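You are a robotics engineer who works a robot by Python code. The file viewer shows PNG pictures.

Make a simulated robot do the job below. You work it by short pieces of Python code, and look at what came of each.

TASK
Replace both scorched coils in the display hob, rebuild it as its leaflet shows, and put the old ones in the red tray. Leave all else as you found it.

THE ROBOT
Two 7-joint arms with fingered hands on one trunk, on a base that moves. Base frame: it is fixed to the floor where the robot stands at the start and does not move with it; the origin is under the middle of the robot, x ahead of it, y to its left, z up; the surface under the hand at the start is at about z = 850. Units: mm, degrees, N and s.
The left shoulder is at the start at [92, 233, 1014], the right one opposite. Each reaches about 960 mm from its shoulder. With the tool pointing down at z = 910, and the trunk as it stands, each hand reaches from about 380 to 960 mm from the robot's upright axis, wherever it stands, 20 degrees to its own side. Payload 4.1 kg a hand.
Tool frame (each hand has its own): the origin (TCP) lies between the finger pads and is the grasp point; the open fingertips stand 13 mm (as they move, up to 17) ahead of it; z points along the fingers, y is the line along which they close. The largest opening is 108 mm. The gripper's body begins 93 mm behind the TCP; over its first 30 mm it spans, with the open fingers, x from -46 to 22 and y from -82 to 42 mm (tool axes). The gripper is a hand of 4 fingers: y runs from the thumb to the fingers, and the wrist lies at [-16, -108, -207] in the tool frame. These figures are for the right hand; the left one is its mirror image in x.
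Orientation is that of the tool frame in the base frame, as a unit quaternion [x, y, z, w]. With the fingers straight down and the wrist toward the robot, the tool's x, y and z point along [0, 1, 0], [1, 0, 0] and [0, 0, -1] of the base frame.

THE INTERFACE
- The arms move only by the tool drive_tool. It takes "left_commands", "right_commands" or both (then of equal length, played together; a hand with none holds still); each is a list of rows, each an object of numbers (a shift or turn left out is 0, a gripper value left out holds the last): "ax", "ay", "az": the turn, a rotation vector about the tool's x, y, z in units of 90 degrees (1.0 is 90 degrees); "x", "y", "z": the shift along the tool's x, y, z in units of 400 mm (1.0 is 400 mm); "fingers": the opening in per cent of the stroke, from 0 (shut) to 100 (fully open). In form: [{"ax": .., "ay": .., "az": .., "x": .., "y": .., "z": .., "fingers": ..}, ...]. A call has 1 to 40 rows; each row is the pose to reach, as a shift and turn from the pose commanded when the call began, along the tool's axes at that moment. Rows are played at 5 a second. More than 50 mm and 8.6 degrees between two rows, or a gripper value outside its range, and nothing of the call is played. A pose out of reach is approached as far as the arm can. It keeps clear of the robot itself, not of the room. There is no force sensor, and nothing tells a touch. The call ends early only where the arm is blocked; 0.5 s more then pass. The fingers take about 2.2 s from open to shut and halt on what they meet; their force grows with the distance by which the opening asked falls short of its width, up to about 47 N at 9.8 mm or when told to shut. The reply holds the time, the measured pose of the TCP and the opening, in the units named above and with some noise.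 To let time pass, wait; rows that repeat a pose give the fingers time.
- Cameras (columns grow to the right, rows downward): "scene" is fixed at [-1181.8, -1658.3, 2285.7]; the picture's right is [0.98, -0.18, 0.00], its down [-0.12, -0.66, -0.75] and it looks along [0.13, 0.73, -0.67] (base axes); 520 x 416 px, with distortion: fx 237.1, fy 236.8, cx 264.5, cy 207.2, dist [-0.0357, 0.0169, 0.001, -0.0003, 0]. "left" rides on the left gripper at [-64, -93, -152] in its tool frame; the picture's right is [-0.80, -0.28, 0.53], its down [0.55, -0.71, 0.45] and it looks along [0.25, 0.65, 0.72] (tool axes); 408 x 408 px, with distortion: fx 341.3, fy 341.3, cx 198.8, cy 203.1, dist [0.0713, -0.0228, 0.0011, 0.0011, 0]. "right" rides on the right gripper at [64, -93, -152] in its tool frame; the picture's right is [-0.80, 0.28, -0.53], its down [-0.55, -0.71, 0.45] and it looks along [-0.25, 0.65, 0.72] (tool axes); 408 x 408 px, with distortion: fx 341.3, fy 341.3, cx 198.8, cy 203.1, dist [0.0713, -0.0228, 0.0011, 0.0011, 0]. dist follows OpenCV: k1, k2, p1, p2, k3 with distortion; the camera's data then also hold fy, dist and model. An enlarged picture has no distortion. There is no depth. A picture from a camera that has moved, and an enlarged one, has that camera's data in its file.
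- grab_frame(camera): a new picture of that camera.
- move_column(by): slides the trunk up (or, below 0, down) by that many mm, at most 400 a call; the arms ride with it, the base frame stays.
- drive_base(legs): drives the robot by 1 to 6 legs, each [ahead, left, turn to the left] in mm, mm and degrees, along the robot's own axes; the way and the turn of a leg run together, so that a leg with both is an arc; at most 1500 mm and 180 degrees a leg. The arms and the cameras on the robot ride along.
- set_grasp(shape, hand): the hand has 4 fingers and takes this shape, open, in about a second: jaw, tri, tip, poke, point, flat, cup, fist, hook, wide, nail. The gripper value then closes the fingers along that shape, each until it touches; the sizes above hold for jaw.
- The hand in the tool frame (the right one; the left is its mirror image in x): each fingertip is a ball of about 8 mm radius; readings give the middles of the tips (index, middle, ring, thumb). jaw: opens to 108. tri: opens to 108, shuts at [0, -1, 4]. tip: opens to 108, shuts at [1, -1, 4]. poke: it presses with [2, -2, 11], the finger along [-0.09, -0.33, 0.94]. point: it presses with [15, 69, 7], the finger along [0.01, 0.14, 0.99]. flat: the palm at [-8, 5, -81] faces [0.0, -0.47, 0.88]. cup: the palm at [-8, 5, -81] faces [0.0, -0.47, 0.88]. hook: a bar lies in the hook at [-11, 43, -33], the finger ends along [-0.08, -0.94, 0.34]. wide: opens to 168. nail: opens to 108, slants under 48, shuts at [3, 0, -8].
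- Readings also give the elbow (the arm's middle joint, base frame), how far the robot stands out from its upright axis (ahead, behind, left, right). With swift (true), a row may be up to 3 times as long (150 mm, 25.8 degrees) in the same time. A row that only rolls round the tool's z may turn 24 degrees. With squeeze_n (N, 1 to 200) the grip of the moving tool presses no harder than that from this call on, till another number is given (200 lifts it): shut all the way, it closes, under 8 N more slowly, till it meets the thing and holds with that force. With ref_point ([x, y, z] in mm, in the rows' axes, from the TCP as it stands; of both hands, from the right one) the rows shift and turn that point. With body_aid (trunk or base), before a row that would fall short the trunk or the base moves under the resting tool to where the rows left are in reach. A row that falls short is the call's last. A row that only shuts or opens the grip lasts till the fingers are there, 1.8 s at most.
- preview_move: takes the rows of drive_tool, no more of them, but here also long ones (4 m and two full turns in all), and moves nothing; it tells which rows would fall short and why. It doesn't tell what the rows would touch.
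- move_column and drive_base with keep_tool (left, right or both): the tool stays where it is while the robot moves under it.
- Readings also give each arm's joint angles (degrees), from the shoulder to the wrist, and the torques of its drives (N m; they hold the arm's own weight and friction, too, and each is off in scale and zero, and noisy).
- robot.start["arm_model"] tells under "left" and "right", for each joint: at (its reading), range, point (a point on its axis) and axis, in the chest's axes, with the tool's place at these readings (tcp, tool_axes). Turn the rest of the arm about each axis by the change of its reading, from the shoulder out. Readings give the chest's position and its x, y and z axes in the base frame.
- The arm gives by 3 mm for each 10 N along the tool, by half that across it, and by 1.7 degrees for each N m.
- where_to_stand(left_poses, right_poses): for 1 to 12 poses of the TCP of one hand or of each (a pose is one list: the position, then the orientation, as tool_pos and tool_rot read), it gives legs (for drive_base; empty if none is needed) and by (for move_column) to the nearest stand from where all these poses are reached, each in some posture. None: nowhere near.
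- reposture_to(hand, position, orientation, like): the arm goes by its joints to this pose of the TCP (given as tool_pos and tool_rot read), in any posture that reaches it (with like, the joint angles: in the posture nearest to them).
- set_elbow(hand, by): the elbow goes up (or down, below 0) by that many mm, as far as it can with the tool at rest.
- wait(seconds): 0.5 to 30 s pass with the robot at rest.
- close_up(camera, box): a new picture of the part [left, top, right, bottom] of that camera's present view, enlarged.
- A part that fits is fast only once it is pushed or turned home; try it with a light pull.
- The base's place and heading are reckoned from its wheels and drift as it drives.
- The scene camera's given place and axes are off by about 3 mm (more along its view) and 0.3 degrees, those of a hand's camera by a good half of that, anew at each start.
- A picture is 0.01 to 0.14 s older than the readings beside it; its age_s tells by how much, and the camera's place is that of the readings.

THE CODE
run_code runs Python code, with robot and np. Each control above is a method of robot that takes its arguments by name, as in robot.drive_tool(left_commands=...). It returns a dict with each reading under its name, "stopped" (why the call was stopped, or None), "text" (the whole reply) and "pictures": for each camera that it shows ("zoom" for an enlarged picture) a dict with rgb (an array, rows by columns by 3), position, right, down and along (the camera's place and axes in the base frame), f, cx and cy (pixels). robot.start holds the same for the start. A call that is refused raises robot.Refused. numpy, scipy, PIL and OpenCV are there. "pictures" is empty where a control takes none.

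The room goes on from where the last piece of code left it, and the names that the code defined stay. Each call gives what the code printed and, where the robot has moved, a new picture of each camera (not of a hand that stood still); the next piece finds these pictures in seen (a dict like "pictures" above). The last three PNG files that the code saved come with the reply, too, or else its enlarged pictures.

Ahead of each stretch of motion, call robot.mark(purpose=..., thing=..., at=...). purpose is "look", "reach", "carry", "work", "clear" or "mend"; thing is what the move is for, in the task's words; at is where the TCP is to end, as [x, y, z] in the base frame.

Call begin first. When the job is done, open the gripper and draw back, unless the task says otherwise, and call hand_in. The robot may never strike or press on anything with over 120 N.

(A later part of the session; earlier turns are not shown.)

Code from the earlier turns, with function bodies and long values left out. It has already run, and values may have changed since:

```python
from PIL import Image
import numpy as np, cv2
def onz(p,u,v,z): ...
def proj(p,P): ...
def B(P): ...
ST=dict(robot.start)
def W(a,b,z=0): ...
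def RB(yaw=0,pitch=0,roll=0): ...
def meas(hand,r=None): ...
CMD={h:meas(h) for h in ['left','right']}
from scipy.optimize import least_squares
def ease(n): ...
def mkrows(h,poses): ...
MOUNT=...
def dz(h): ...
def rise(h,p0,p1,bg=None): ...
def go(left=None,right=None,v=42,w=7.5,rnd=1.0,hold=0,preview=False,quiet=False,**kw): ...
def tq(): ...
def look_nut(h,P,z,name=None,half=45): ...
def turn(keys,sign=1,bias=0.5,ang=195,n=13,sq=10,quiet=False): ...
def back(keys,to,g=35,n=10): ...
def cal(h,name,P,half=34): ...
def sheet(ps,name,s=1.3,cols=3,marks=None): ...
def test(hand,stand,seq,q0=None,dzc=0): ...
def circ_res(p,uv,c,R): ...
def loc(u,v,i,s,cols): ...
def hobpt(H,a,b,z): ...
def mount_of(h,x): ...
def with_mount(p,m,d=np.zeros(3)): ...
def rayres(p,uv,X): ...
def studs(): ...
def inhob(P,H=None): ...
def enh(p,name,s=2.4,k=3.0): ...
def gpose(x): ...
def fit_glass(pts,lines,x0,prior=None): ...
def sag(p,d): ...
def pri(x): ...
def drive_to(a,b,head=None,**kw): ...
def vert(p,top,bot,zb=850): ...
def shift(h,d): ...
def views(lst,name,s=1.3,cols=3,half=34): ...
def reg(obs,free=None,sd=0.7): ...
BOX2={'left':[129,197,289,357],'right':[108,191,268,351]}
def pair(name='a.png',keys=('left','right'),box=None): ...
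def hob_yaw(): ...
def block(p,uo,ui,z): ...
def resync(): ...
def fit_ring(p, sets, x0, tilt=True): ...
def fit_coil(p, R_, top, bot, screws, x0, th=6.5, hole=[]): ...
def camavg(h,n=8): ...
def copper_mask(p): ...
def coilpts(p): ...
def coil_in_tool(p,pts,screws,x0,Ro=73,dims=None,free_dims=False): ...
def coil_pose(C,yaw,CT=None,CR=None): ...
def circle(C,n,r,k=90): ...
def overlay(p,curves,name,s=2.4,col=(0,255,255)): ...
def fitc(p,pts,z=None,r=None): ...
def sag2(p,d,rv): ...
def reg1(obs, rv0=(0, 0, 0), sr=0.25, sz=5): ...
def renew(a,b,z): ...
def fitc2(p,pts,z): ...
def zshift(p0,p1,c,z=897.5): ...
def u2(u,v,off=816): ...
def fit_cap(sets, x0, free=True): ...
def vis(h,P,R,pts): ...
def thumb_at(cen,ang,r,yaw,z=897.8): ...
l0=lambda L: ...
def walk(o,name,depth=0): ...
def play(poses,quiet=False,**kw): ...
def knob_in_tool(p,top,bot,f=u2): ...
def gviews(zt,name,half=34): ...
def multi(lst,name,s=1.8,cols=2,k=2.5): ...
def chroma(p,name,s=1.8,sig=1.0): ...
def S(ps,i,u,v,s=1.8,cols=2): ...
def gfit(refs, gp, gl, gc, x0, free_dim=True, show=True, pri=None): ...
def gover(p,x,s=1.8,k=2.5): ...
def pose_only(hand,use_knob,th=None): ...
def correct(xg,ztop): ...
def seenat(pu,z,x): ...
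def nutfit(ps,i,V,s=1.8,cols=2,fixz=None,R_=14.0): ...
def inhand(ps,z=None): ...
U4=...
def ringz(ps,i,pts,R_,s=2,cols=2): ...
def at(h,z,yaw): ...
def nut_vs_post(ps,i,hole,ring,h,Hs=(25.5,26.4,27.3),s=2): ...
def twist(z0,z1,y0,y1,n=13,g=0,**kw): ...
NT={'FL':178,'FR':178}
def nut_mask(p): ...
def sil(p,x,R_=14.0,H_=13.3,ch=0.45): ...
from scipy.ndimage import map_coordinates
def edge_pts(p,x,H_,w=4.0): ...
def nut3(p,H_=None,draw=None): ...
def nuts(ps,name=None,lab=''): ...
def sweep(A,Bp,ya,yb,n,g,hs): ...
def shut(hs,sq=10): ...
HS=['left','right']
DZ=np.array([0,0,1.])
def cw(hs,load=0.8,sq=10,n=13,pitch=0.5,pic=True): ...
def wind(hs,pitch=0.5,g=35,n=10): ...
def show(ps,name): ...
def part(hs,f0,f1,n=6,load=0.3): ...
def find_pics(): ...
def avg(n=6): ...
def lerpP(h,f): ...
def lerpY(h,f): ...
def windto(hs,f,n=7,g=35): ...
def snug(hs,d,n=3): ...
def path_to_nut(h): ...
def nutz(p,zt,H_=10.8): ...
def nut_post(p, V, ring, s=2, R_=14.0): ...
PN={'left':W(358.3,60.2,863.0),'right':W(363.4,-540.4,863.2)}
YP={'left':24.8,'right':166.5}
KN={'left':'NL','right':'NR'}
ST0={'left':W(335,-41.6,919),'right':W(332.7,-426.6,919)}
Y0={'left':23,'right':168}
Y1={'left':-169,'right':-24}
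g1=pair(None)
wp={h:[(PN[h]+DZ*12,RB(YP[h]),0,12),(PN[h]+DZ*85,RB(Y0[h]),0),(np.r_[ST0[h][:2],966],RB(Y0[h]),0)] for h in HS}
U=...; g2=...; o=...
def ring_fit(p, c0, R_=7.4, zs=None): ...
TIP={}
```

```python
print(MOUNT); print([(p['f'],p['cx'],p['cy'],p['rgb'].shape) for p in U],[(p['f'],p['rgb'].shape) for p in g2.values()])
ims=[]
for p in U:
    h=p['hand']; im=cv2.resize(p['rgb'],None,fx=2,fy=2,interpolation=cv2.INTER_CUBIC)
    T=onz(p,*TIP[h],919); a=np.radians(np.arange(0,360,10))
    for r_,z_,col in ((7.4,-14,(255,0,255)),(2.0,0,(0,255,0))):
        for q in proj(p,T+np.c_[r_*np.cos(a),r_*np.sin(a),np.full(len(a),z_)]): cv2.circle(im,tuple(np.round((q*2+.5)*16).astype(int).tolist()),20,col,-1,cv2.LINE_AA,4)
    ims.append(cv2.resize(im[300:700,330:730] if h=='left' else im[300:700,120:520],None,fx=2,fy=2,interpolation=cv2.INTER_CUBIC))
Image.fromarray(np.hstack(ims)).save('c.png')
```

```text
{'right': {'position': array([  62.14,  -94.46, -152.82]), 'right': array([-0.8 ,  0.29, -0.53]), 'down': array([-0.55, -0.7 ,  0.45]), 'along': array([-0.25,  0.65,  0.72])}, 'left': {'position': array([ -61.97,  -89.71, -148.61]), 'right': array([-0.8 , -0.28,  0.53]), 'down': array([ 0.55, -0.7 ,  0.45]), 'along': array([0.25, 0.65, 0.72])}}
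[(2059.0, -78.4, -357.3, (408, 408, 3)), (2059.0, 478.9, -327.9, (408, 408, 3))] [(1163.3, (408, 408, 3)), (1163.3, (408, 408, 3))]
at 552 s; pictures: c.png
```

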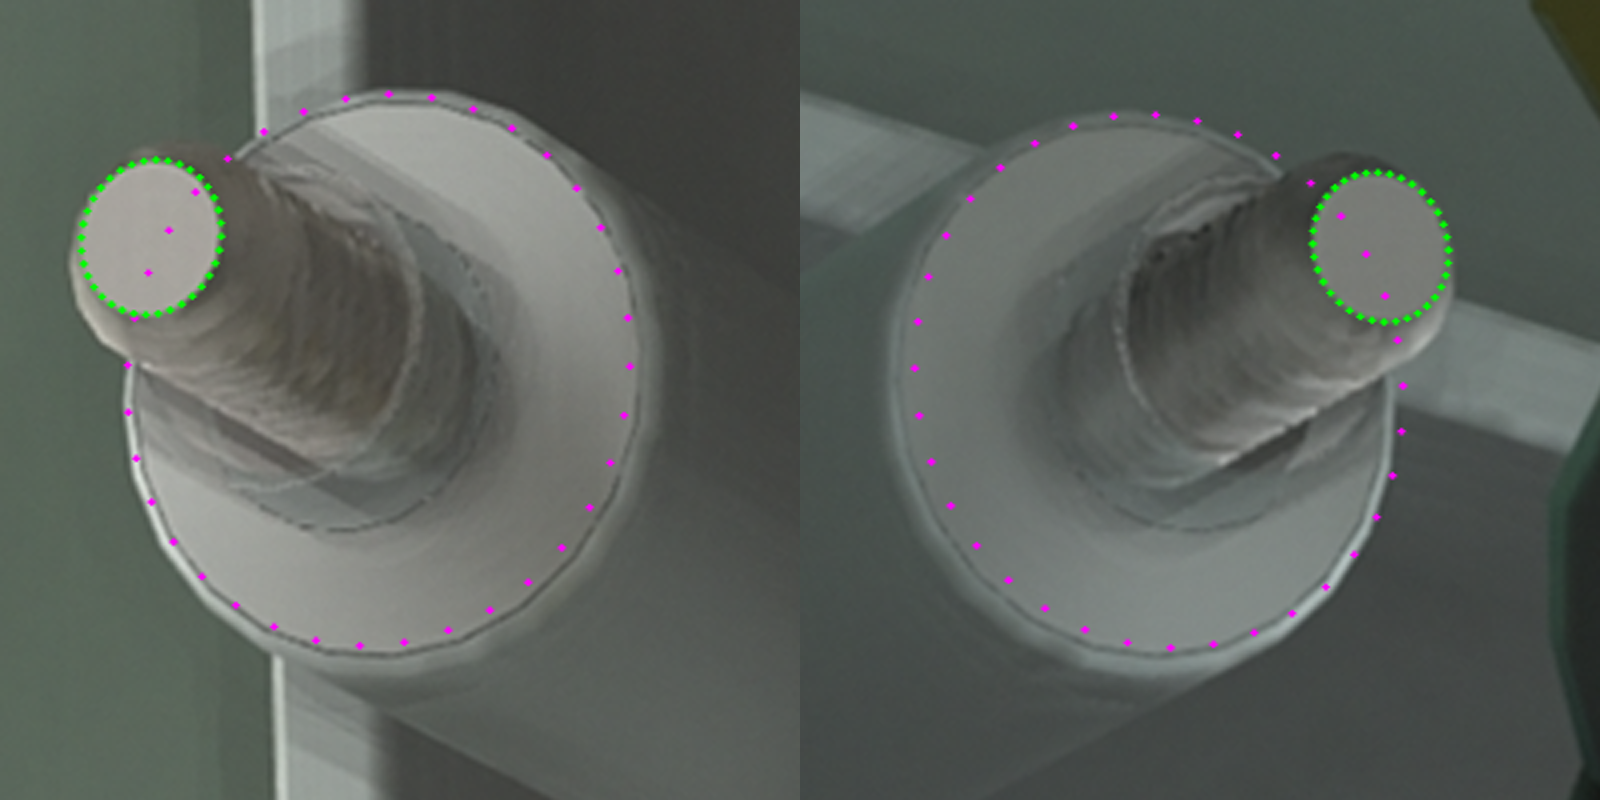

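```python
for p in U:
    h=p['hand']; T=onz(p,*TIP[h],919)
    x,n,m_=ring_fit(p,T-DZ*15); 
    q=least_squares(lambda z:(onz(p,*TIP[h],z[0])-x)[:2],[919]); Tt=onz(p,*TIP[h],q.x[0])
    print(h,'ring',B(x),n,round(m_,3),'tip',B(Tt),'len',round(Tt[2]-x[2],2),q.fun.round(2))
# same scale check on the far nuts: hand-to-post distance
for p in U4:
    h=p['hand']; print(h,B(p['pose'][0]))
Image.fromarray(np.hstack([cv2.resize(p['rgb'],None,fx=2,fy=2,interpolation=cv2.INTER_CUBIC) for p in U4])).save('c.png')
```

```text
left ring [334.2 -42.  905.5] 78 0.023 tip [334.3 -42.1 920.1] len 14.62 [ 0.05 -0.06]
right ring [ 332.5 -425.8  902.6] 63 0.025 tip [ 332.6 -425.8  917.9] len 15.27 [0.04 0.02]
left [517.2 -40.7 970. ]
right [ 515.9 -425.3  970. ]
at 552 s; pictures: c.png
```

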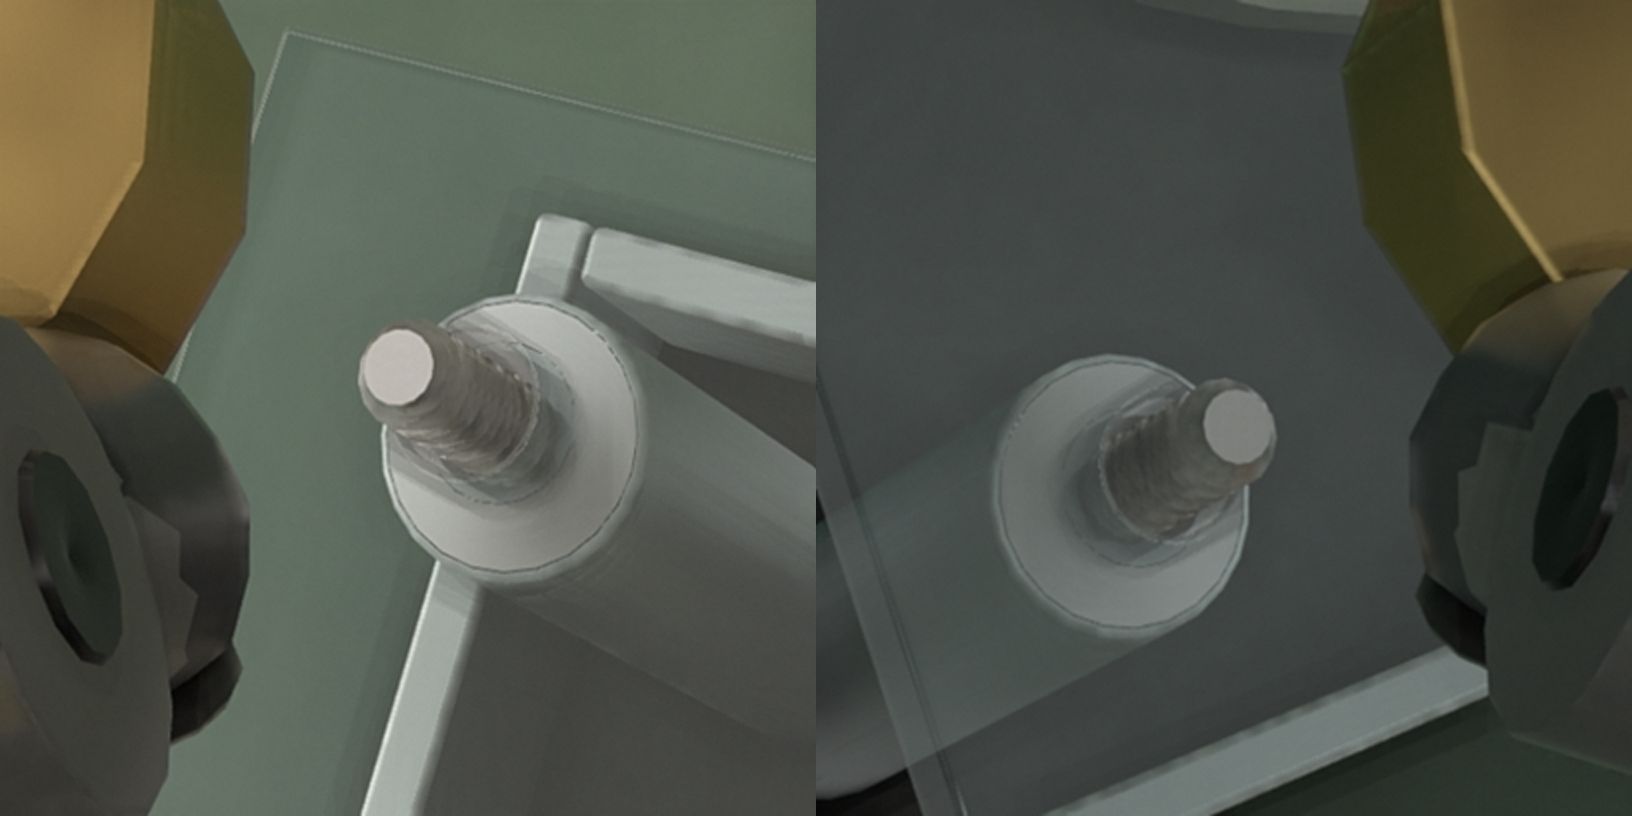

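```python
def mavg(n=4,hs=None):
    Pm={h:[] for h in HS}
    for i in range(n):
        r=robot.wait(seconds=0.5)
        for h in HS: Pm[h].append(meas(h,r)[0]-CMD[h][0])
    return {h:np.mean(Pm[h]+[meas(h)[0]-CMD[h][0]],0) for h in HS}
e_h=mavg(3); print(e_h)
TP={'left':W(334.3,-42.1,920.1),'right':W(332.6,-425.8,917.9)}
OFFN={h:np.r_[o[h][:2],0] for h in HS}
PH={h:np.r_[(TP[h]-RB(Y0[h])@OFFN[h])[:2],0] for h in HS}
go(**{h:[(PH[h]+DZ*938,RB(Y0[h]),0,10)] for h in HS})
e_l=mavg(3); print(e_l)
g3=pair('b.png',box=BOX2); o3=nuts(pair(None),None,'low')
U2=views([(h,KN[h],TP[h]-DZ*15) for h in HS],'a.png',s=2,cols=2,half=34)
```

```text
{'left': array([-0.3 ,  2.96, -0.32]), 'right': array([0.88, 2.06, 1.5 ])}
left B [334.1 -40.  938.1] meas-cmd [-0.09  1.57  0.1 ] rot [-0.42  0.21  0.05] w 18.8 q [40, 57, -65, 142, 22, -105, 104]
right B [ 332.1 -424.3  939.6] meas-cmd [0.4  1.37 1.6 ] rot [-0.07 -0.32 -0.12] w 18.1 q [76, 52, -81, 107, 122, -84, -102]
{'left': array([0.04, 1.55, 0.15]), 'right': array([0.55, 1.39, 1.68])}
low left tool xyz [-0.69 -0.77 -0.7 ] ang 15.7 H 10.8 med 0.47 B [334.2 -42.4 938.7]
low right tool xyz [-0.04 -0.57  0.1 ] ang 14.7 H 10.8 med 0.27 B [ 332.6 -425.8  937.9]
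at 556 s; pictures: scene, right, left, b.png, a.png
```

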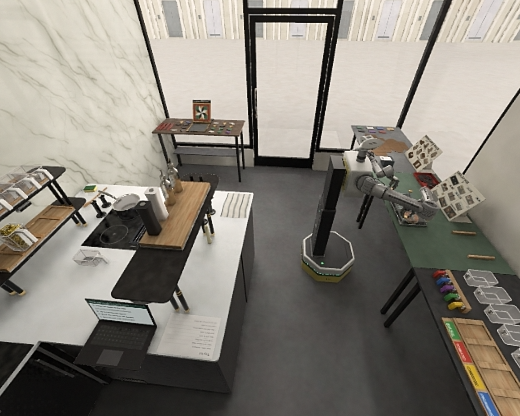

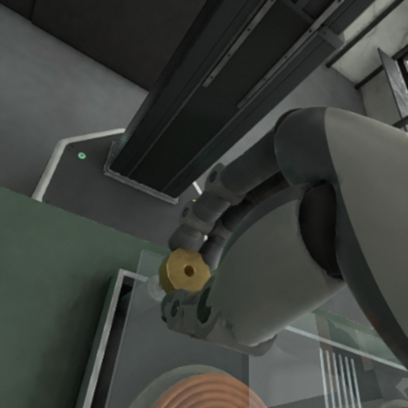

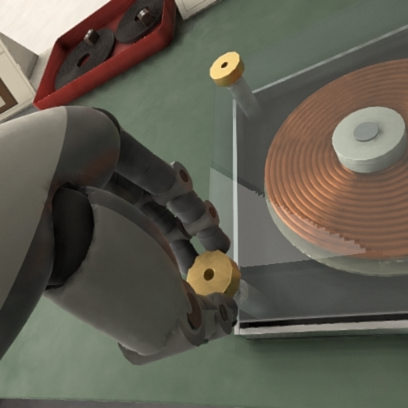

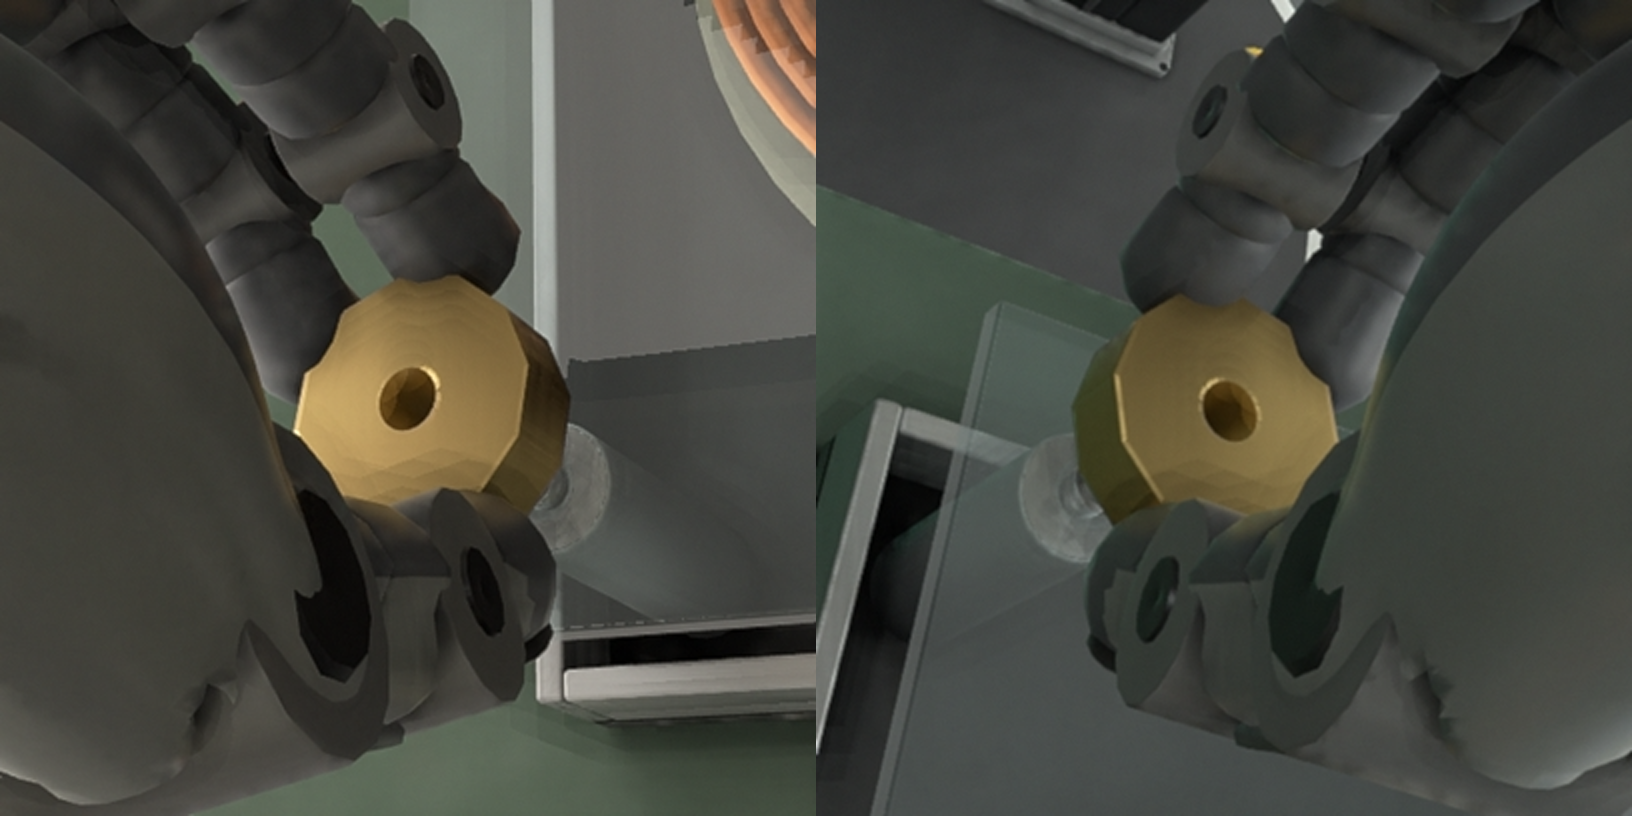

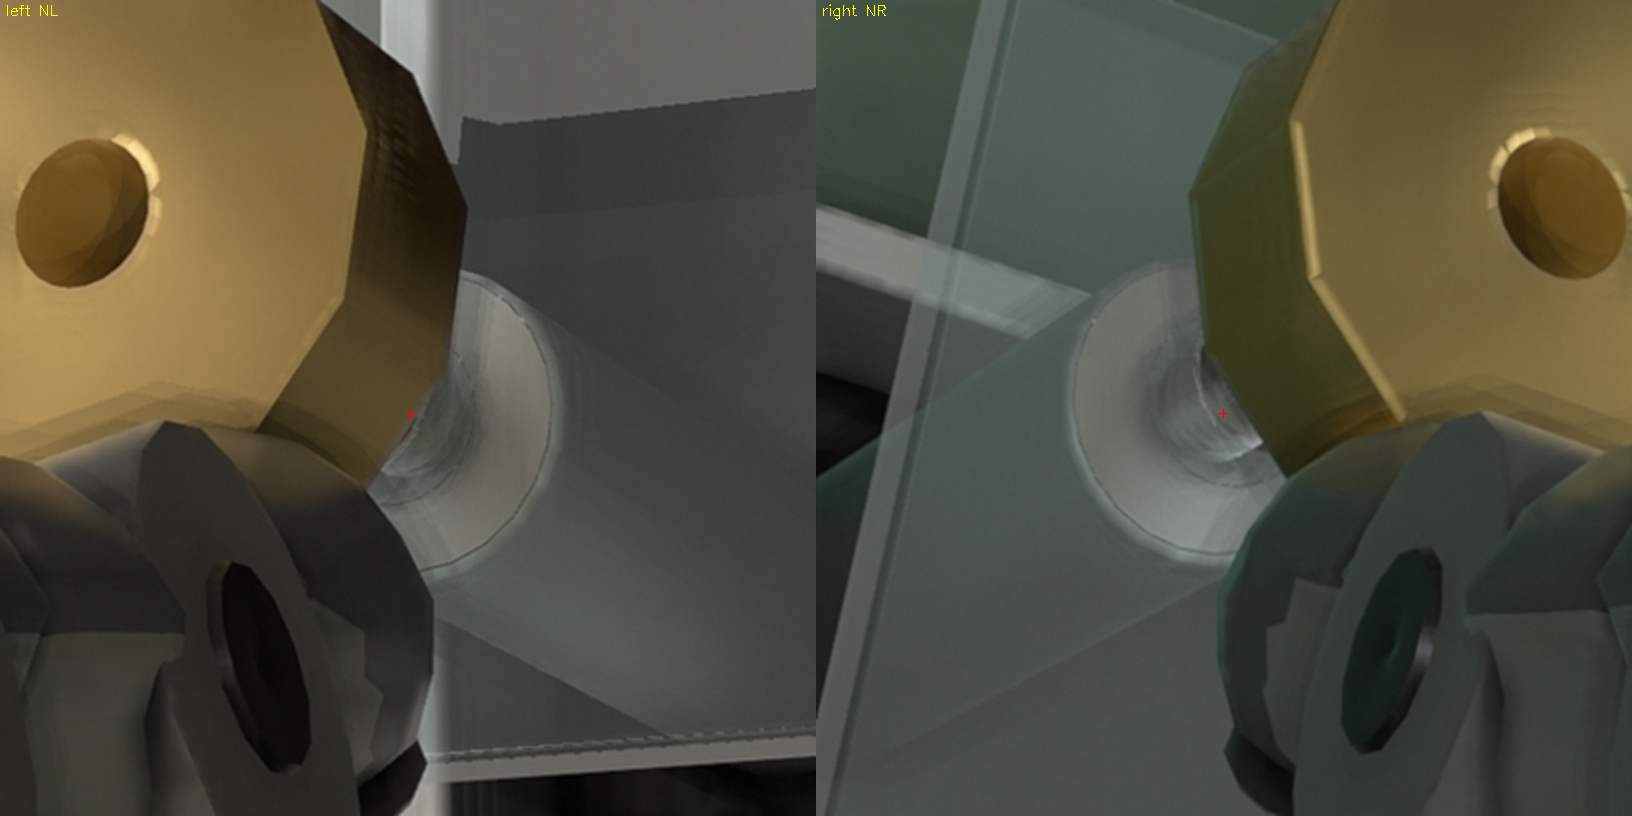

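```python
RG={'left':[(495,291),(523,323),(544,360),(552,410),(545,460),(522,508),(488,543),(455,561),(425,570)],
    'right':[(1096,320),(1080,358),(1076,405),(1087,455),(1111,497),(1145,528),(1185,548),(1225,553)]}
HO={'left':(83,213),'right':(1563,208)}
for i,p in enumerate(U2):
    h=p['hand']; uv=[S(U2,i,*u,2,2)[1] for u in RG[h]]
    zr={'left':905.5,'right':902.6}[h]+e_h[h][2]-e_l[h][2]
    Nn=onz(p,*S(U2,i,*HO[h],2,2)[1],938-{'left':-0.5,'right':0.1}[h])
    for z in (zr-0.5,zr,zr+0.5):
        r_=least_squares(lambda x:[np.linalg.norm(onz(p,*u,z)[:2]-x)-7.4 for u in uv],TP[h][:2]); print(h,round(z,1),'post',B(np.r_[r_.x,0])[:2],'nut',B(Nn)[:2],'res',np.abs(r_.fun).max().round(2))
    print('  by readings',B(TP[h]+e_h[h]-e_l[h]))
```

```text
left 904.5 post [334.1 -42.1] nut [334.1 -43.1] res 0.12
left 905.0 post [334.  -42.3] nut [334.1 -43.1] res 0.12
left 905.5 post [333.8 -42.5] nut [334.1 -43.1] res 0.13
  by readings [333.6 -40.8 919.6]
right 901.9 post [ 332.2 -426.3] nut [ 333.  -426.2] res 0.04
right 902.4 post [ 332.4 -426.5] nut [ 333.  -426.2] res 0.03
right 902.9 post [ 332.6 -426.7] nut [ 333.  -426.2] res 0.03
  by readings [ 332.8 -425.1  917.7]
at 556 s; pictures: none, as the robot has not moved
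```

```python
PH['left']=PH['left']+W(-0.1,0.5,0)-W(0,0,0); PH['right']=PH['right']+W(-0.4,-0.5,0)-W(0,0,0)
zt={'left':930.8,'right':928.8}
t0={h:ST[h+'_joint torques'] for h in HS}; print(t0)
play({h:[(PH[h]+DZ*(938+(zt[h]-938)*s_),RB(Y0[h]),0) for s_ in (0.3,0.55,0.8,1.0)] for h in HS}); tq()
g4=pair('b.png'); o4=nuts(g4,None,'on'); print(mavg(2))
```

```text
{'left': [11.88, 6.38, 7.76, 5.04, -1.08, 0.1, 0.11], 'right': [21.08, 6.71, 8.55, -0.65, -0.17, -0.45, 0.03]}
left B [334.6 -40.8 932.5] meas-cmd [0.09 0.16 1.7 ] rot [-0.51  0.29 -0.11] w 18.3 q [39, 56, -65, 141, 21, -104, 104]
right B [ 331.5 -424.1  930.1] meas-cmd [0.41 2.15 1.3 ] rot [-0.07 -0.32 -0.12] w 19.1 q [75, 52, -81, 107, 121, -84, -103]
left [11.43, 5.55, 6.59, 6.18, -1.15, -0.07, 0.08]
right [20.76, 7.84, 8.66, 0.04, -0.18, -0.3, 0.12]
on left tool xyz [-0.71 -0.77 -0.73] ang 16.4 H 10.8 med 0.53 B [334.1 -42.  931.5]
on right tool xyz [ 0.1  -0.75 -0.11] ang 14.6 H 10.8 med 0.24 B [ 332.4 -426.5  928.9]
{'left': array([0.09, 0.23, 1.77]), 'right': array([0.41, 2.15, 1.47])}
at 559 s; pictures: scene, right, left, b.png
```

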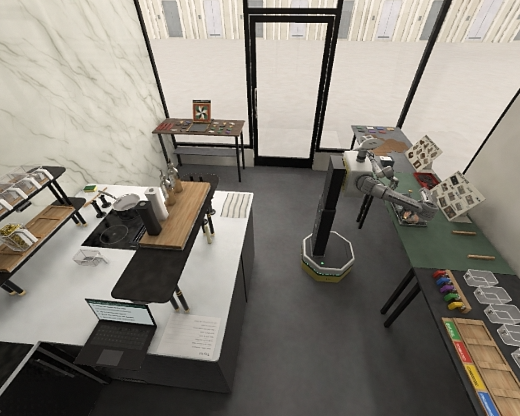

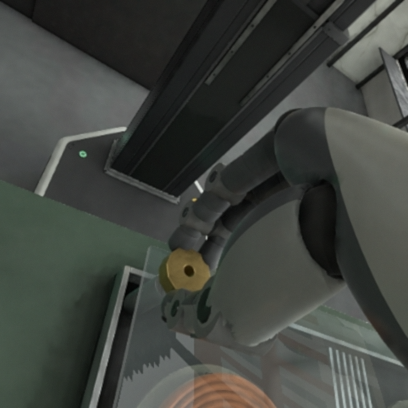

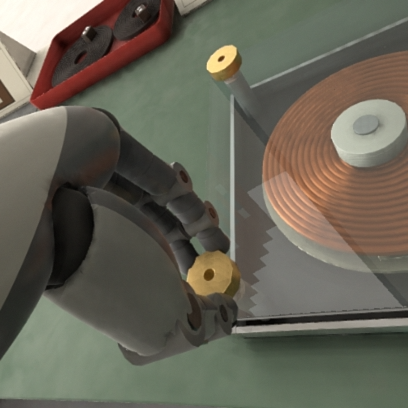

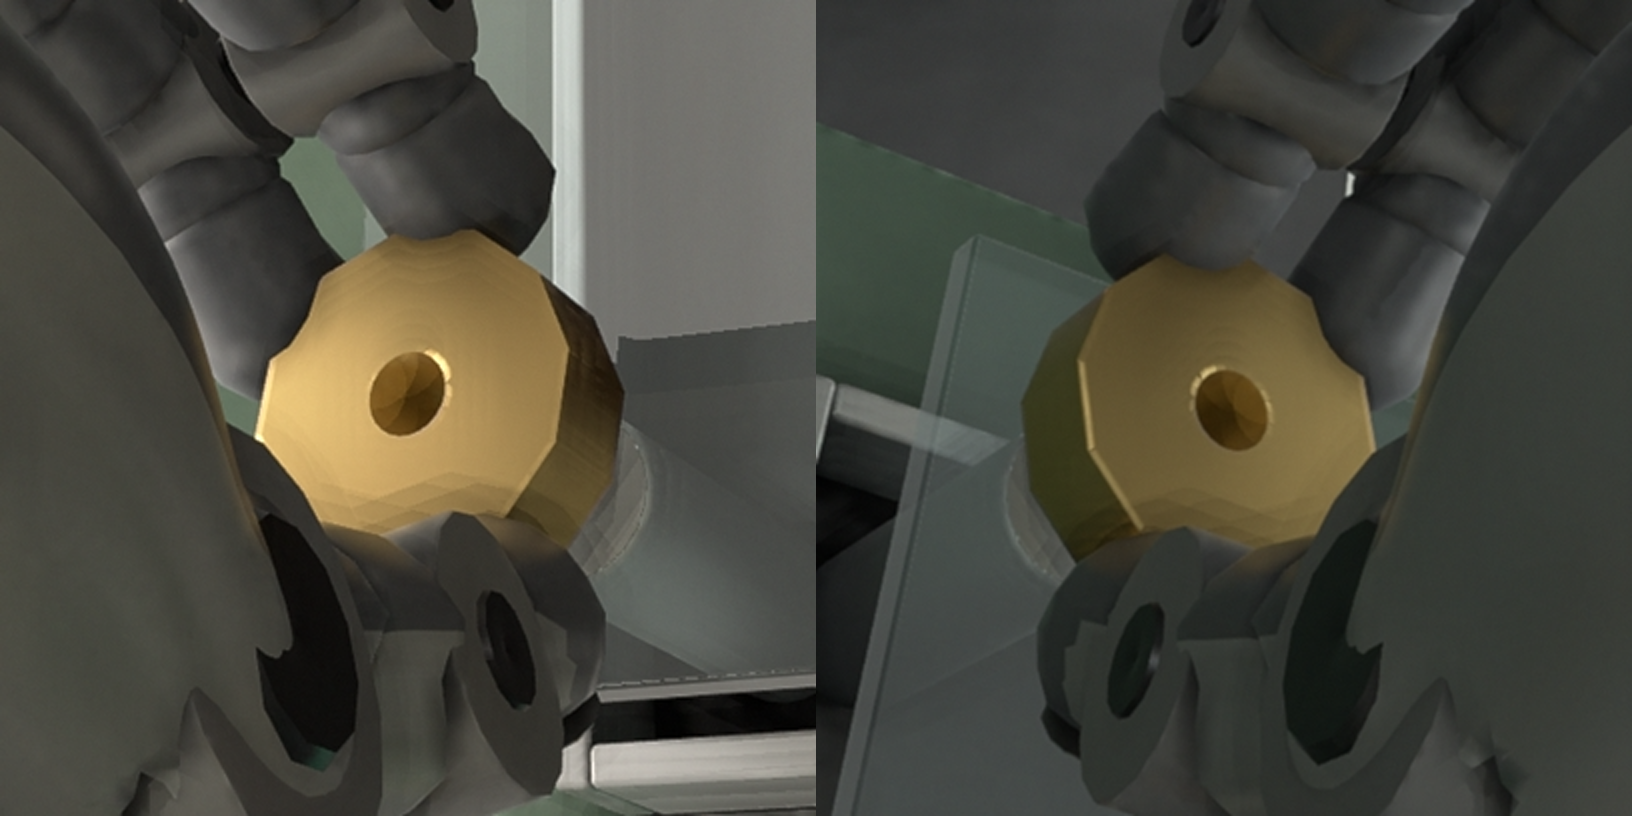

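```python
U3=views([(h,KN[h],TP[h]-DZ*15) for h in HS],'a.png',s=2,cols=2,half=34)
```

```text
at 559 s; pictures: a.png
```

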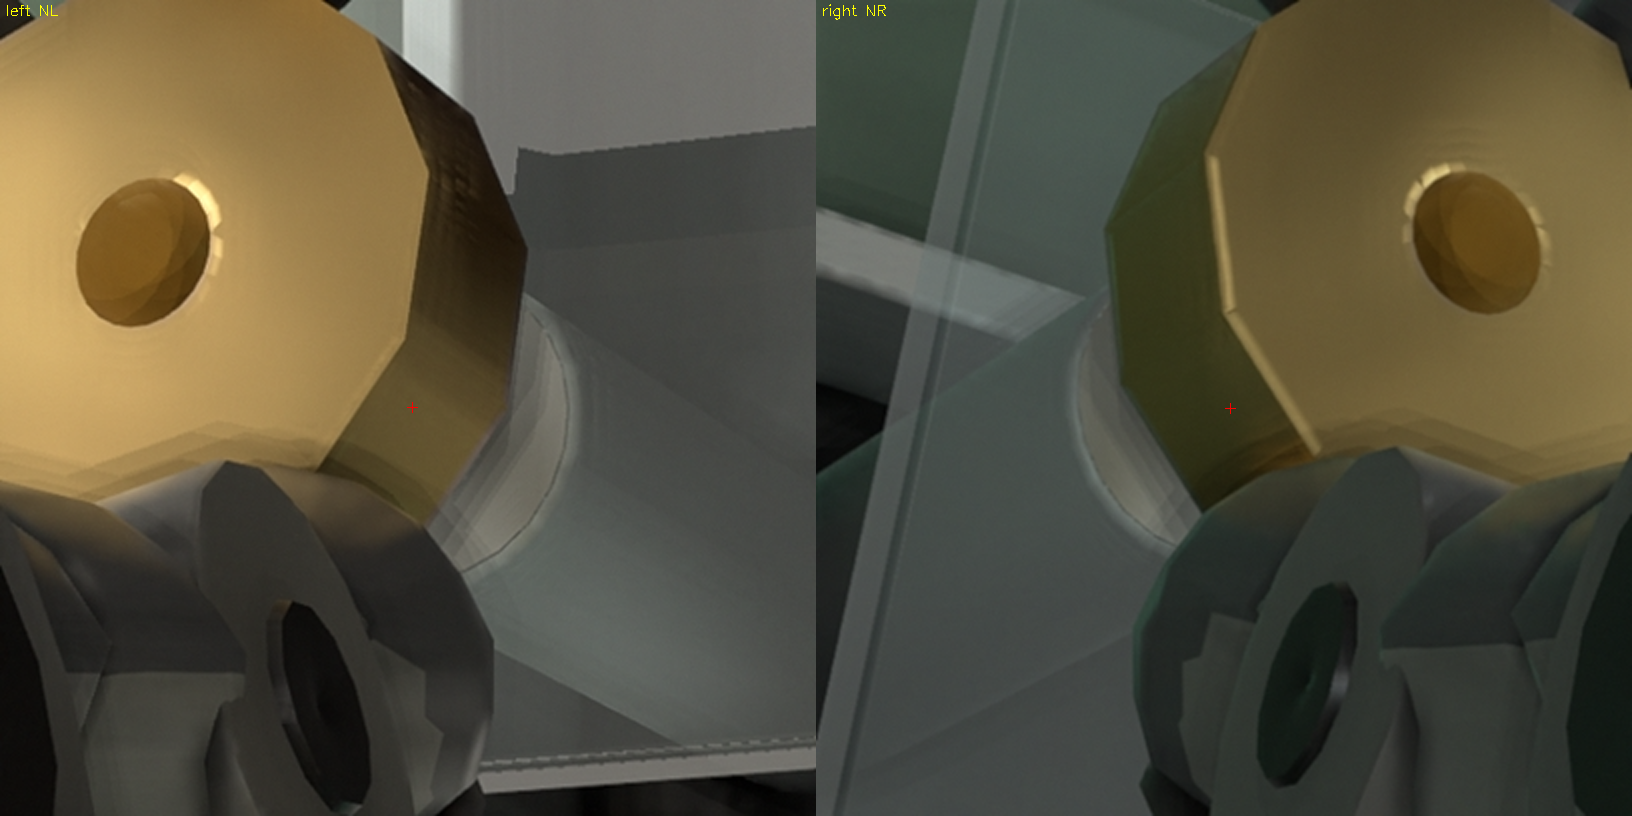

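```python
RG={'left':[(530,308),(548,335),(563,372),(568,410),(565,445),(551,485),(530,524),(500,553),(470,569)],
    'right':[(1097,321),(1084,355),(1081,395),(1088,440),(1107,482),(1135,517),(1170,541)]}
HO={'left':(143,253),'right':(1477,243)}
for i,p in enumerate(U3):
    h=p['hand']; uv=[S(U3,i,*u,2,2)[1] for u in RG[h]]; P,R=p['pose']
    Nn=onz(p,*S(U3,i,*HO[h],2,2)[1],P[2]-{'left':-0.5,'right':0.1}[h])
    for Hh in (25,26,27,28,29):
        z=Nn[2]-Hh
        r_=least_squares(lambda x:[np.linalg.norm(onz(p,*u,z)[:2]-x)-7.4 for u in uv],TP[h][:2]); print(h,Hh,'post-nut',(B(np.r_[r_.x,0])-B(Nn))[:2].round(2),'res',np.abs(r_.fun).max().round(2))
```

```text
left 25 post-nut [-1.  -0.9] res 0.07
left 26 post-nut [-0.7 -0.4] res 0.08
left 27 post-nut [-0.3  0. ] res 0.09
left 28 post-nut [0.  0.5] res 0.11
left 29 post-nut [0.3 1. ] res 0.12
right 25 post-nut [ 0.5 -0.1] res 0.03
right 26 post-nut [0.1 0.3] res 0.04
right 27 post-nut [-0.3  0.7] res 0.04
right 28 post-nut [-0.8  1.1] res 0.05
right 29 post-nut [-1.2  1.5] res 0.05
at 559 s; pictures: none, as the robot has not moved
```

```python
robot.mark(purpose='work',thing='near thumb nuts: screw on',at=[float(x) for x in PH['right']+DZ*922])
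PH['left']=PH['left']+W(0,0.5,0)-W(0,0,0)
AXN={h:PH[h]+RB(Y0[h])@OFFN[h] for h in HS}
def atn(h,z,yaw): return (np.r_[(AXN[h]-RB(yaw)@OFFN[h])[:2],z],RB(yaw))
z1={'left':927.0,'right':925.6}
play({h:[(*atn(h,zt[h]+(z1[h]-zt[h])*s_,Y0[h]-35*s_),0) for s_ in ease(5)] for h in HS}); tq()
g4=pair('b.png'); o4=nuts(g4,None,'on')
U3=views([(h,KN[h],TP[h]-DZ*15) for h in HS],'a.png',s=2,cols=2,half=34)
```

```text
left B [333.2 -39.6 927.8] meas-cmd [-1.24  1.52  0.8 ] rot [-0.29 -0.18 -0.12] w 18.7 q [36, 69, -66, 140, 22, -70, 75]
right B [ 332.2 -422.8  926.8] meas-cmd [1.21 2.89 1.2 ] rot [0.11 0.03 0.05] w 18.5 q [71, 60, -80, 112, 120, -64, -78]
left [10.37, 8.15, 8.74, 4.48, -0.97, 0.23, -0.06]
right [17.94, 7.25, 8.8, -0.17, -0.43, 0.33, 0.0]
on left tool xyz [-0.87 -0.29 -0.06] ang 15.7 H 10.8 med 0.29 B [334.3 -41.6 927.1]
on right tool xyz [ 0.47 -1.29 -0.8 ] ang 13.8 H 10.8 med 0.35 B [ 332.3 -427.2  926.4]
at 560 s; pictures: scene, right, left, b.png, a.png
```

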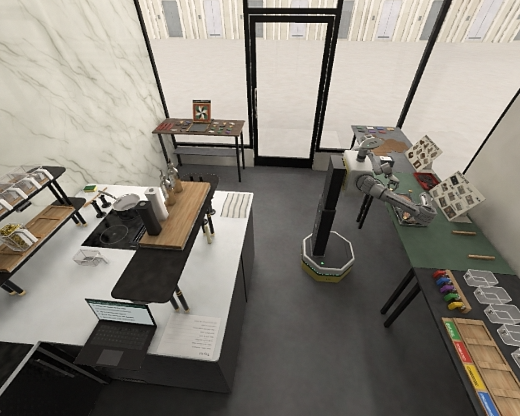

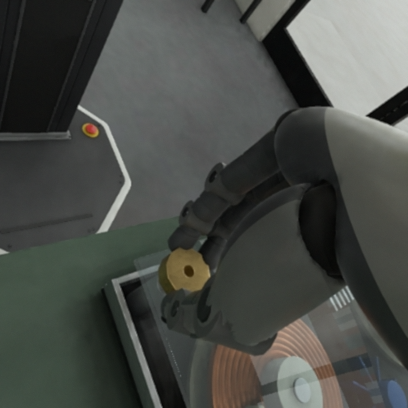

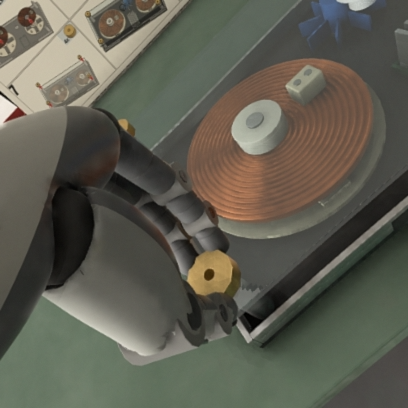

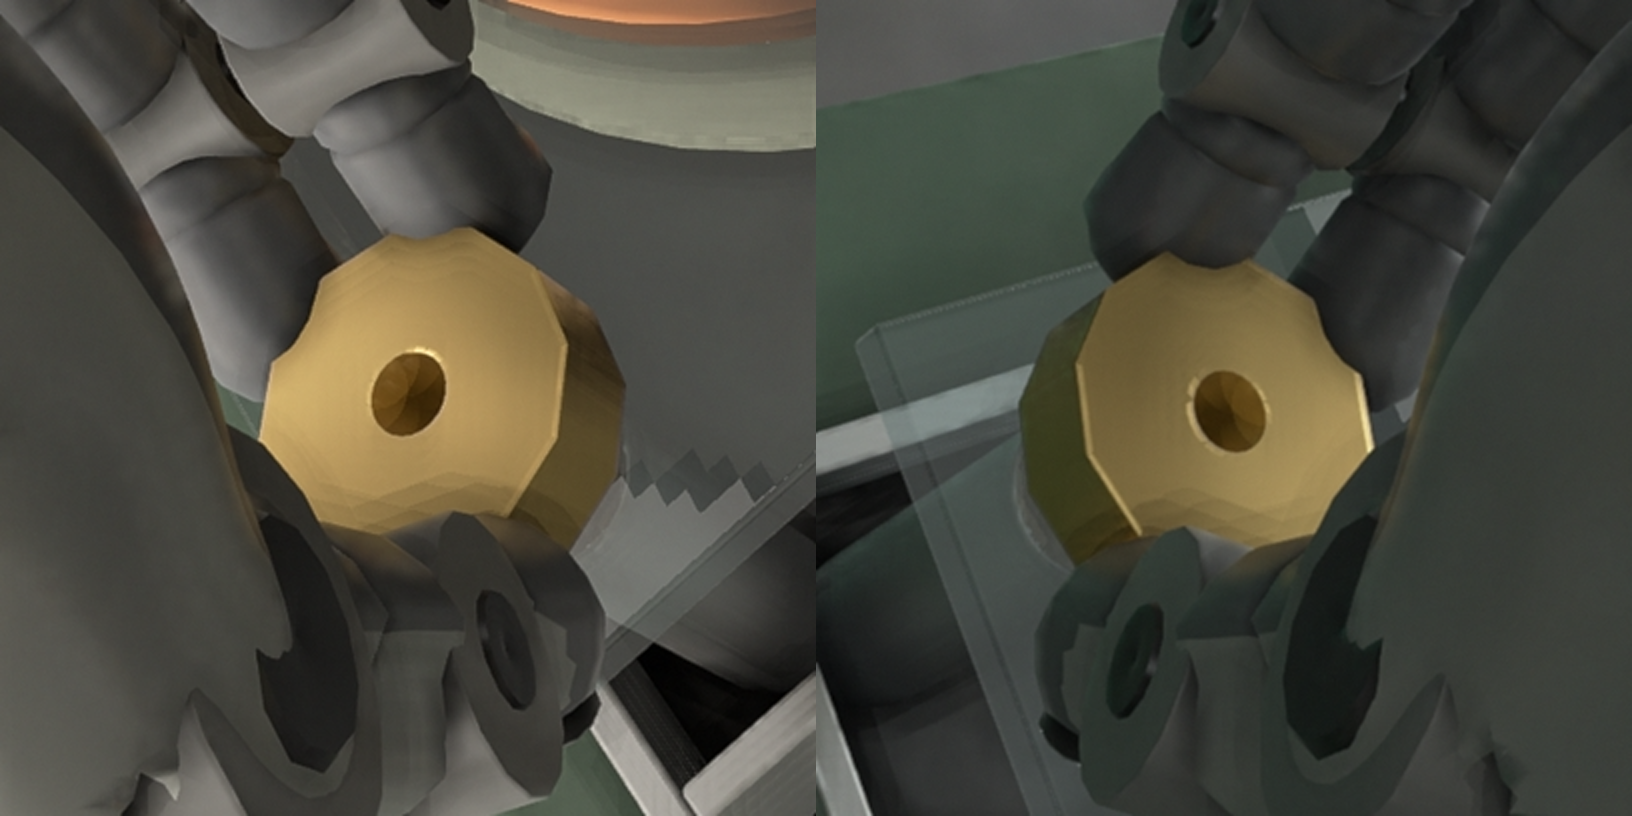

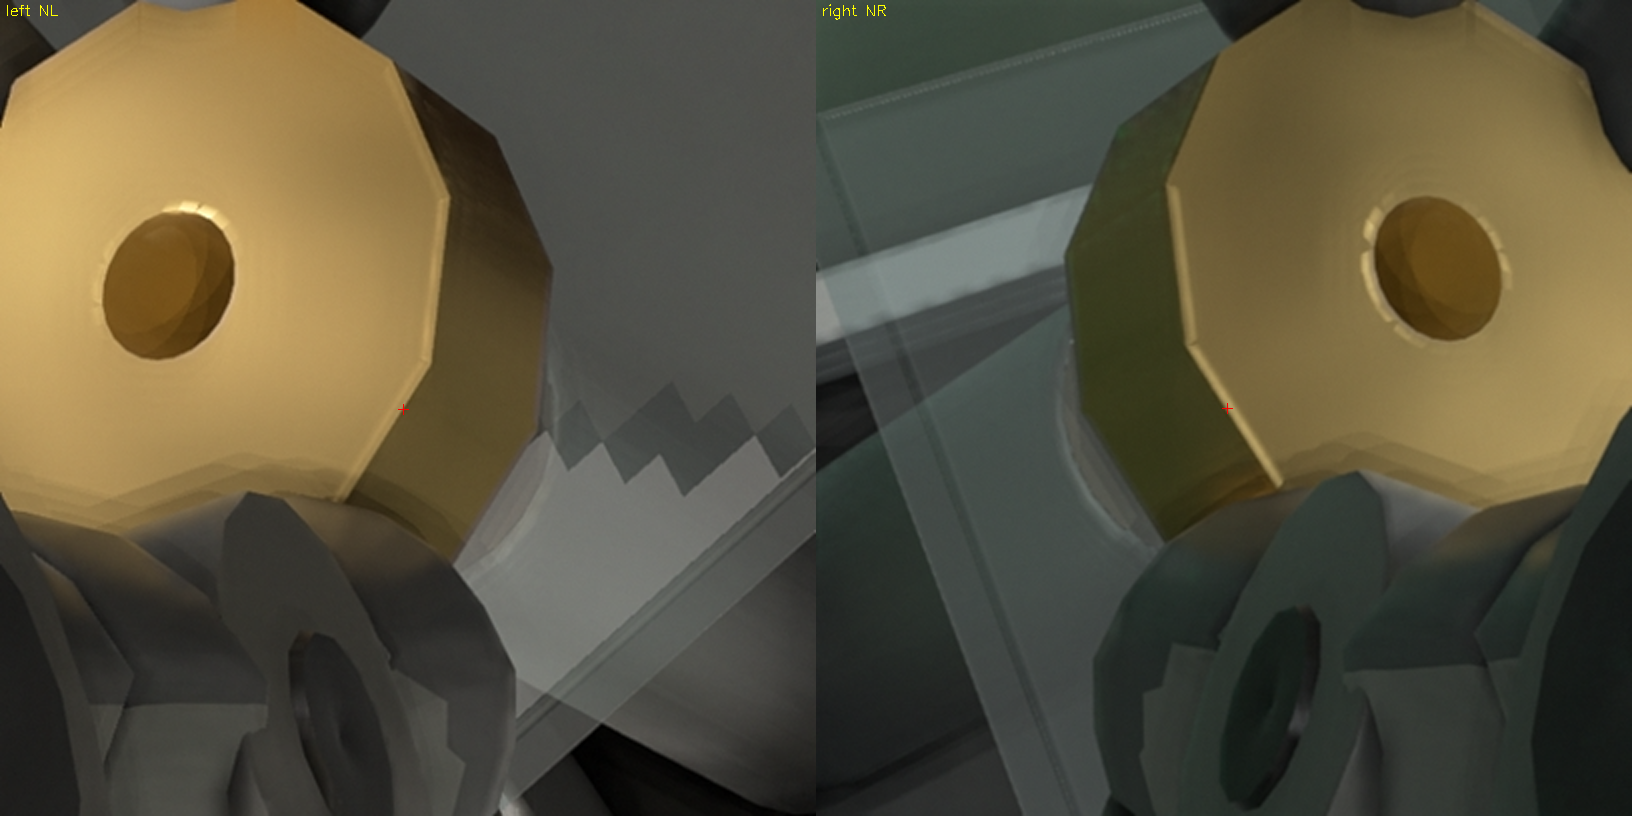

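```python
z2={'left':924.9,'right':923.8}
rows={h:[(*atn(h,z1[h]+(z2[h]-z1[h])*min(1,s_*1.5),Y0[h]-35+(Y1[h]-Y0[h]+35)*s_),0) for s_ in ease(12)] for h in HS}
r=robot.preview_move(**{h+'_commands':mkrows(h,rows[h]) for h in HS}); print(r['text'][:300])
if 'every row' in r['text']:
    play(rows); tq(); NT.update({'NL':192,'NR':192})
    a=pair('a.png'); nuts(a,None,'held')
```

```text
every row is in reach
left fingertips at the last pose, as now bent (base frame): [[297.0, -111.0, 921.0], [297.0, -130.0, 922.0], [315.0, -148.0, 997.0], [331.0, -124.0, 923.0]]
right fingertips at the last pose, as now bent (base frame): [[236.0, -495.0, 920.0], [224.0, -510.0, 921.0], [197.0, -51
left B [333.9 -41.6 926.3] meas-cmd [ 0.14 -0.03  1.4 ] rot [-0.56  0.26 -0.43] w 19.3 q [71, 56, -78, 107, 118, -89, -110]
right B [ 333.1 -425.1  925.8] meas-cmd [0.71 1.24 2.  ] rot [ 0.35 -0.47  0.04] w 18.8 q [42, 46, -70, 139, 19, -112, 109]
left [16.36, 5.25, 8.15, -0.52, -0.29, -0.8, 0.07]
right [13.06, 4.16, 4.74, 3.86, -0.94, 0.28, 0.14]
held left tool xyz [-0.01 -0.41  0.31] ang 13.0 H 10.8 med 0.24 B [334.2 -41.5 924.6]
held right tool xyz [-0.13  0.51  0.74] ang 9.6 H 10.8 med 0.46 B [ 333.1 -426.8  923.1]
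at 563 s; pictures: scene, right, left, a.png
```

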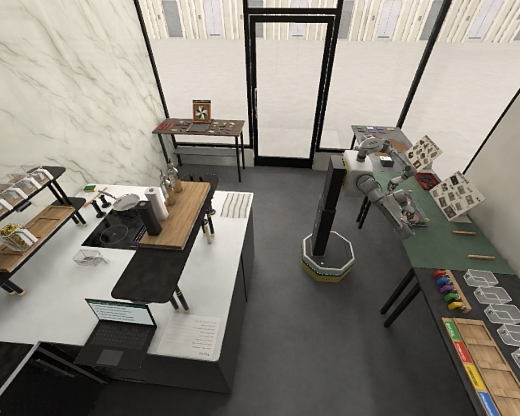

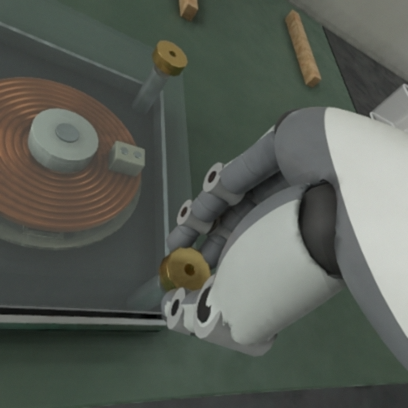

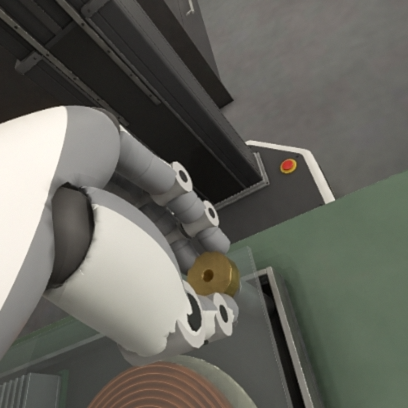

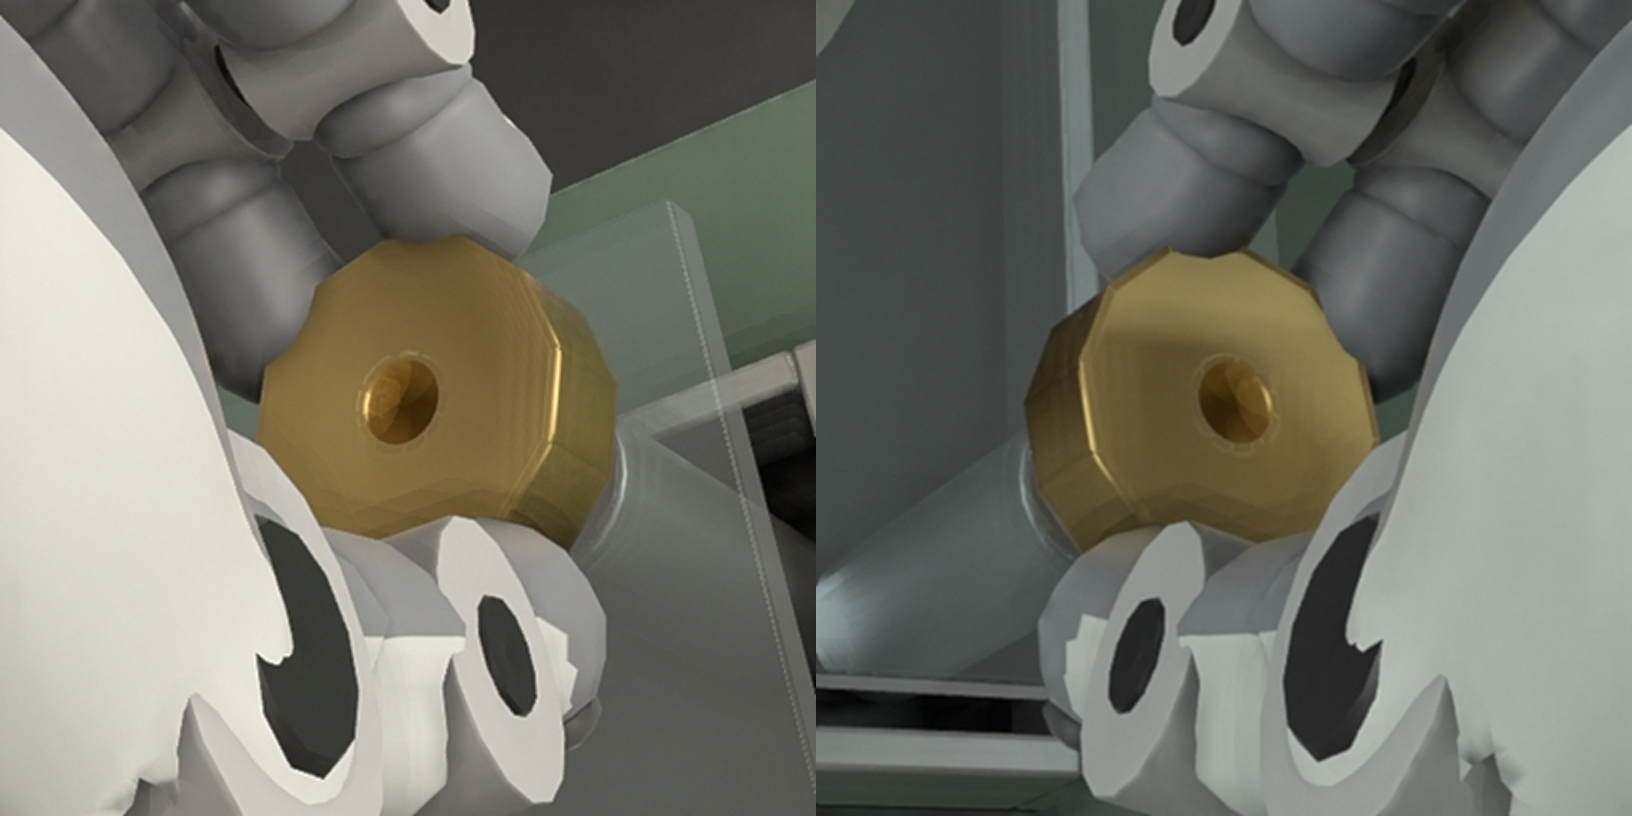

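```python
E1={h:atn(h,{'left':925.4,'right':924.3}[h],Y1[h])[0] for h in HS}
E0={h:atn(h,{'left':926.6,'right':925.4}[h],Y0[h])[0] for h in HS}
HIST2=[]; HIST=[]
b=wind(HS,pitch=0.53,n=11); ob=nuts(b,None,'Y0  '); show(b,'b.png'); print([round(dz(h),1) for h in HS])
```

```text
Y0   left tool xyz [-1.01 -0.31  1.09] ang 25.6 H 10.8 med 0.32 B [334.6 -41.6 925. ]
Y0   right tool xyz [ 0.26 -0.65 -0.21] ang 25.1 H 10.8 med 0.23 B [ 332.2 -426.6  925.1]
[np.float64(1.8), np.float64(2.0)]
at 568 s; pictures: scene, right, left, b.png
```

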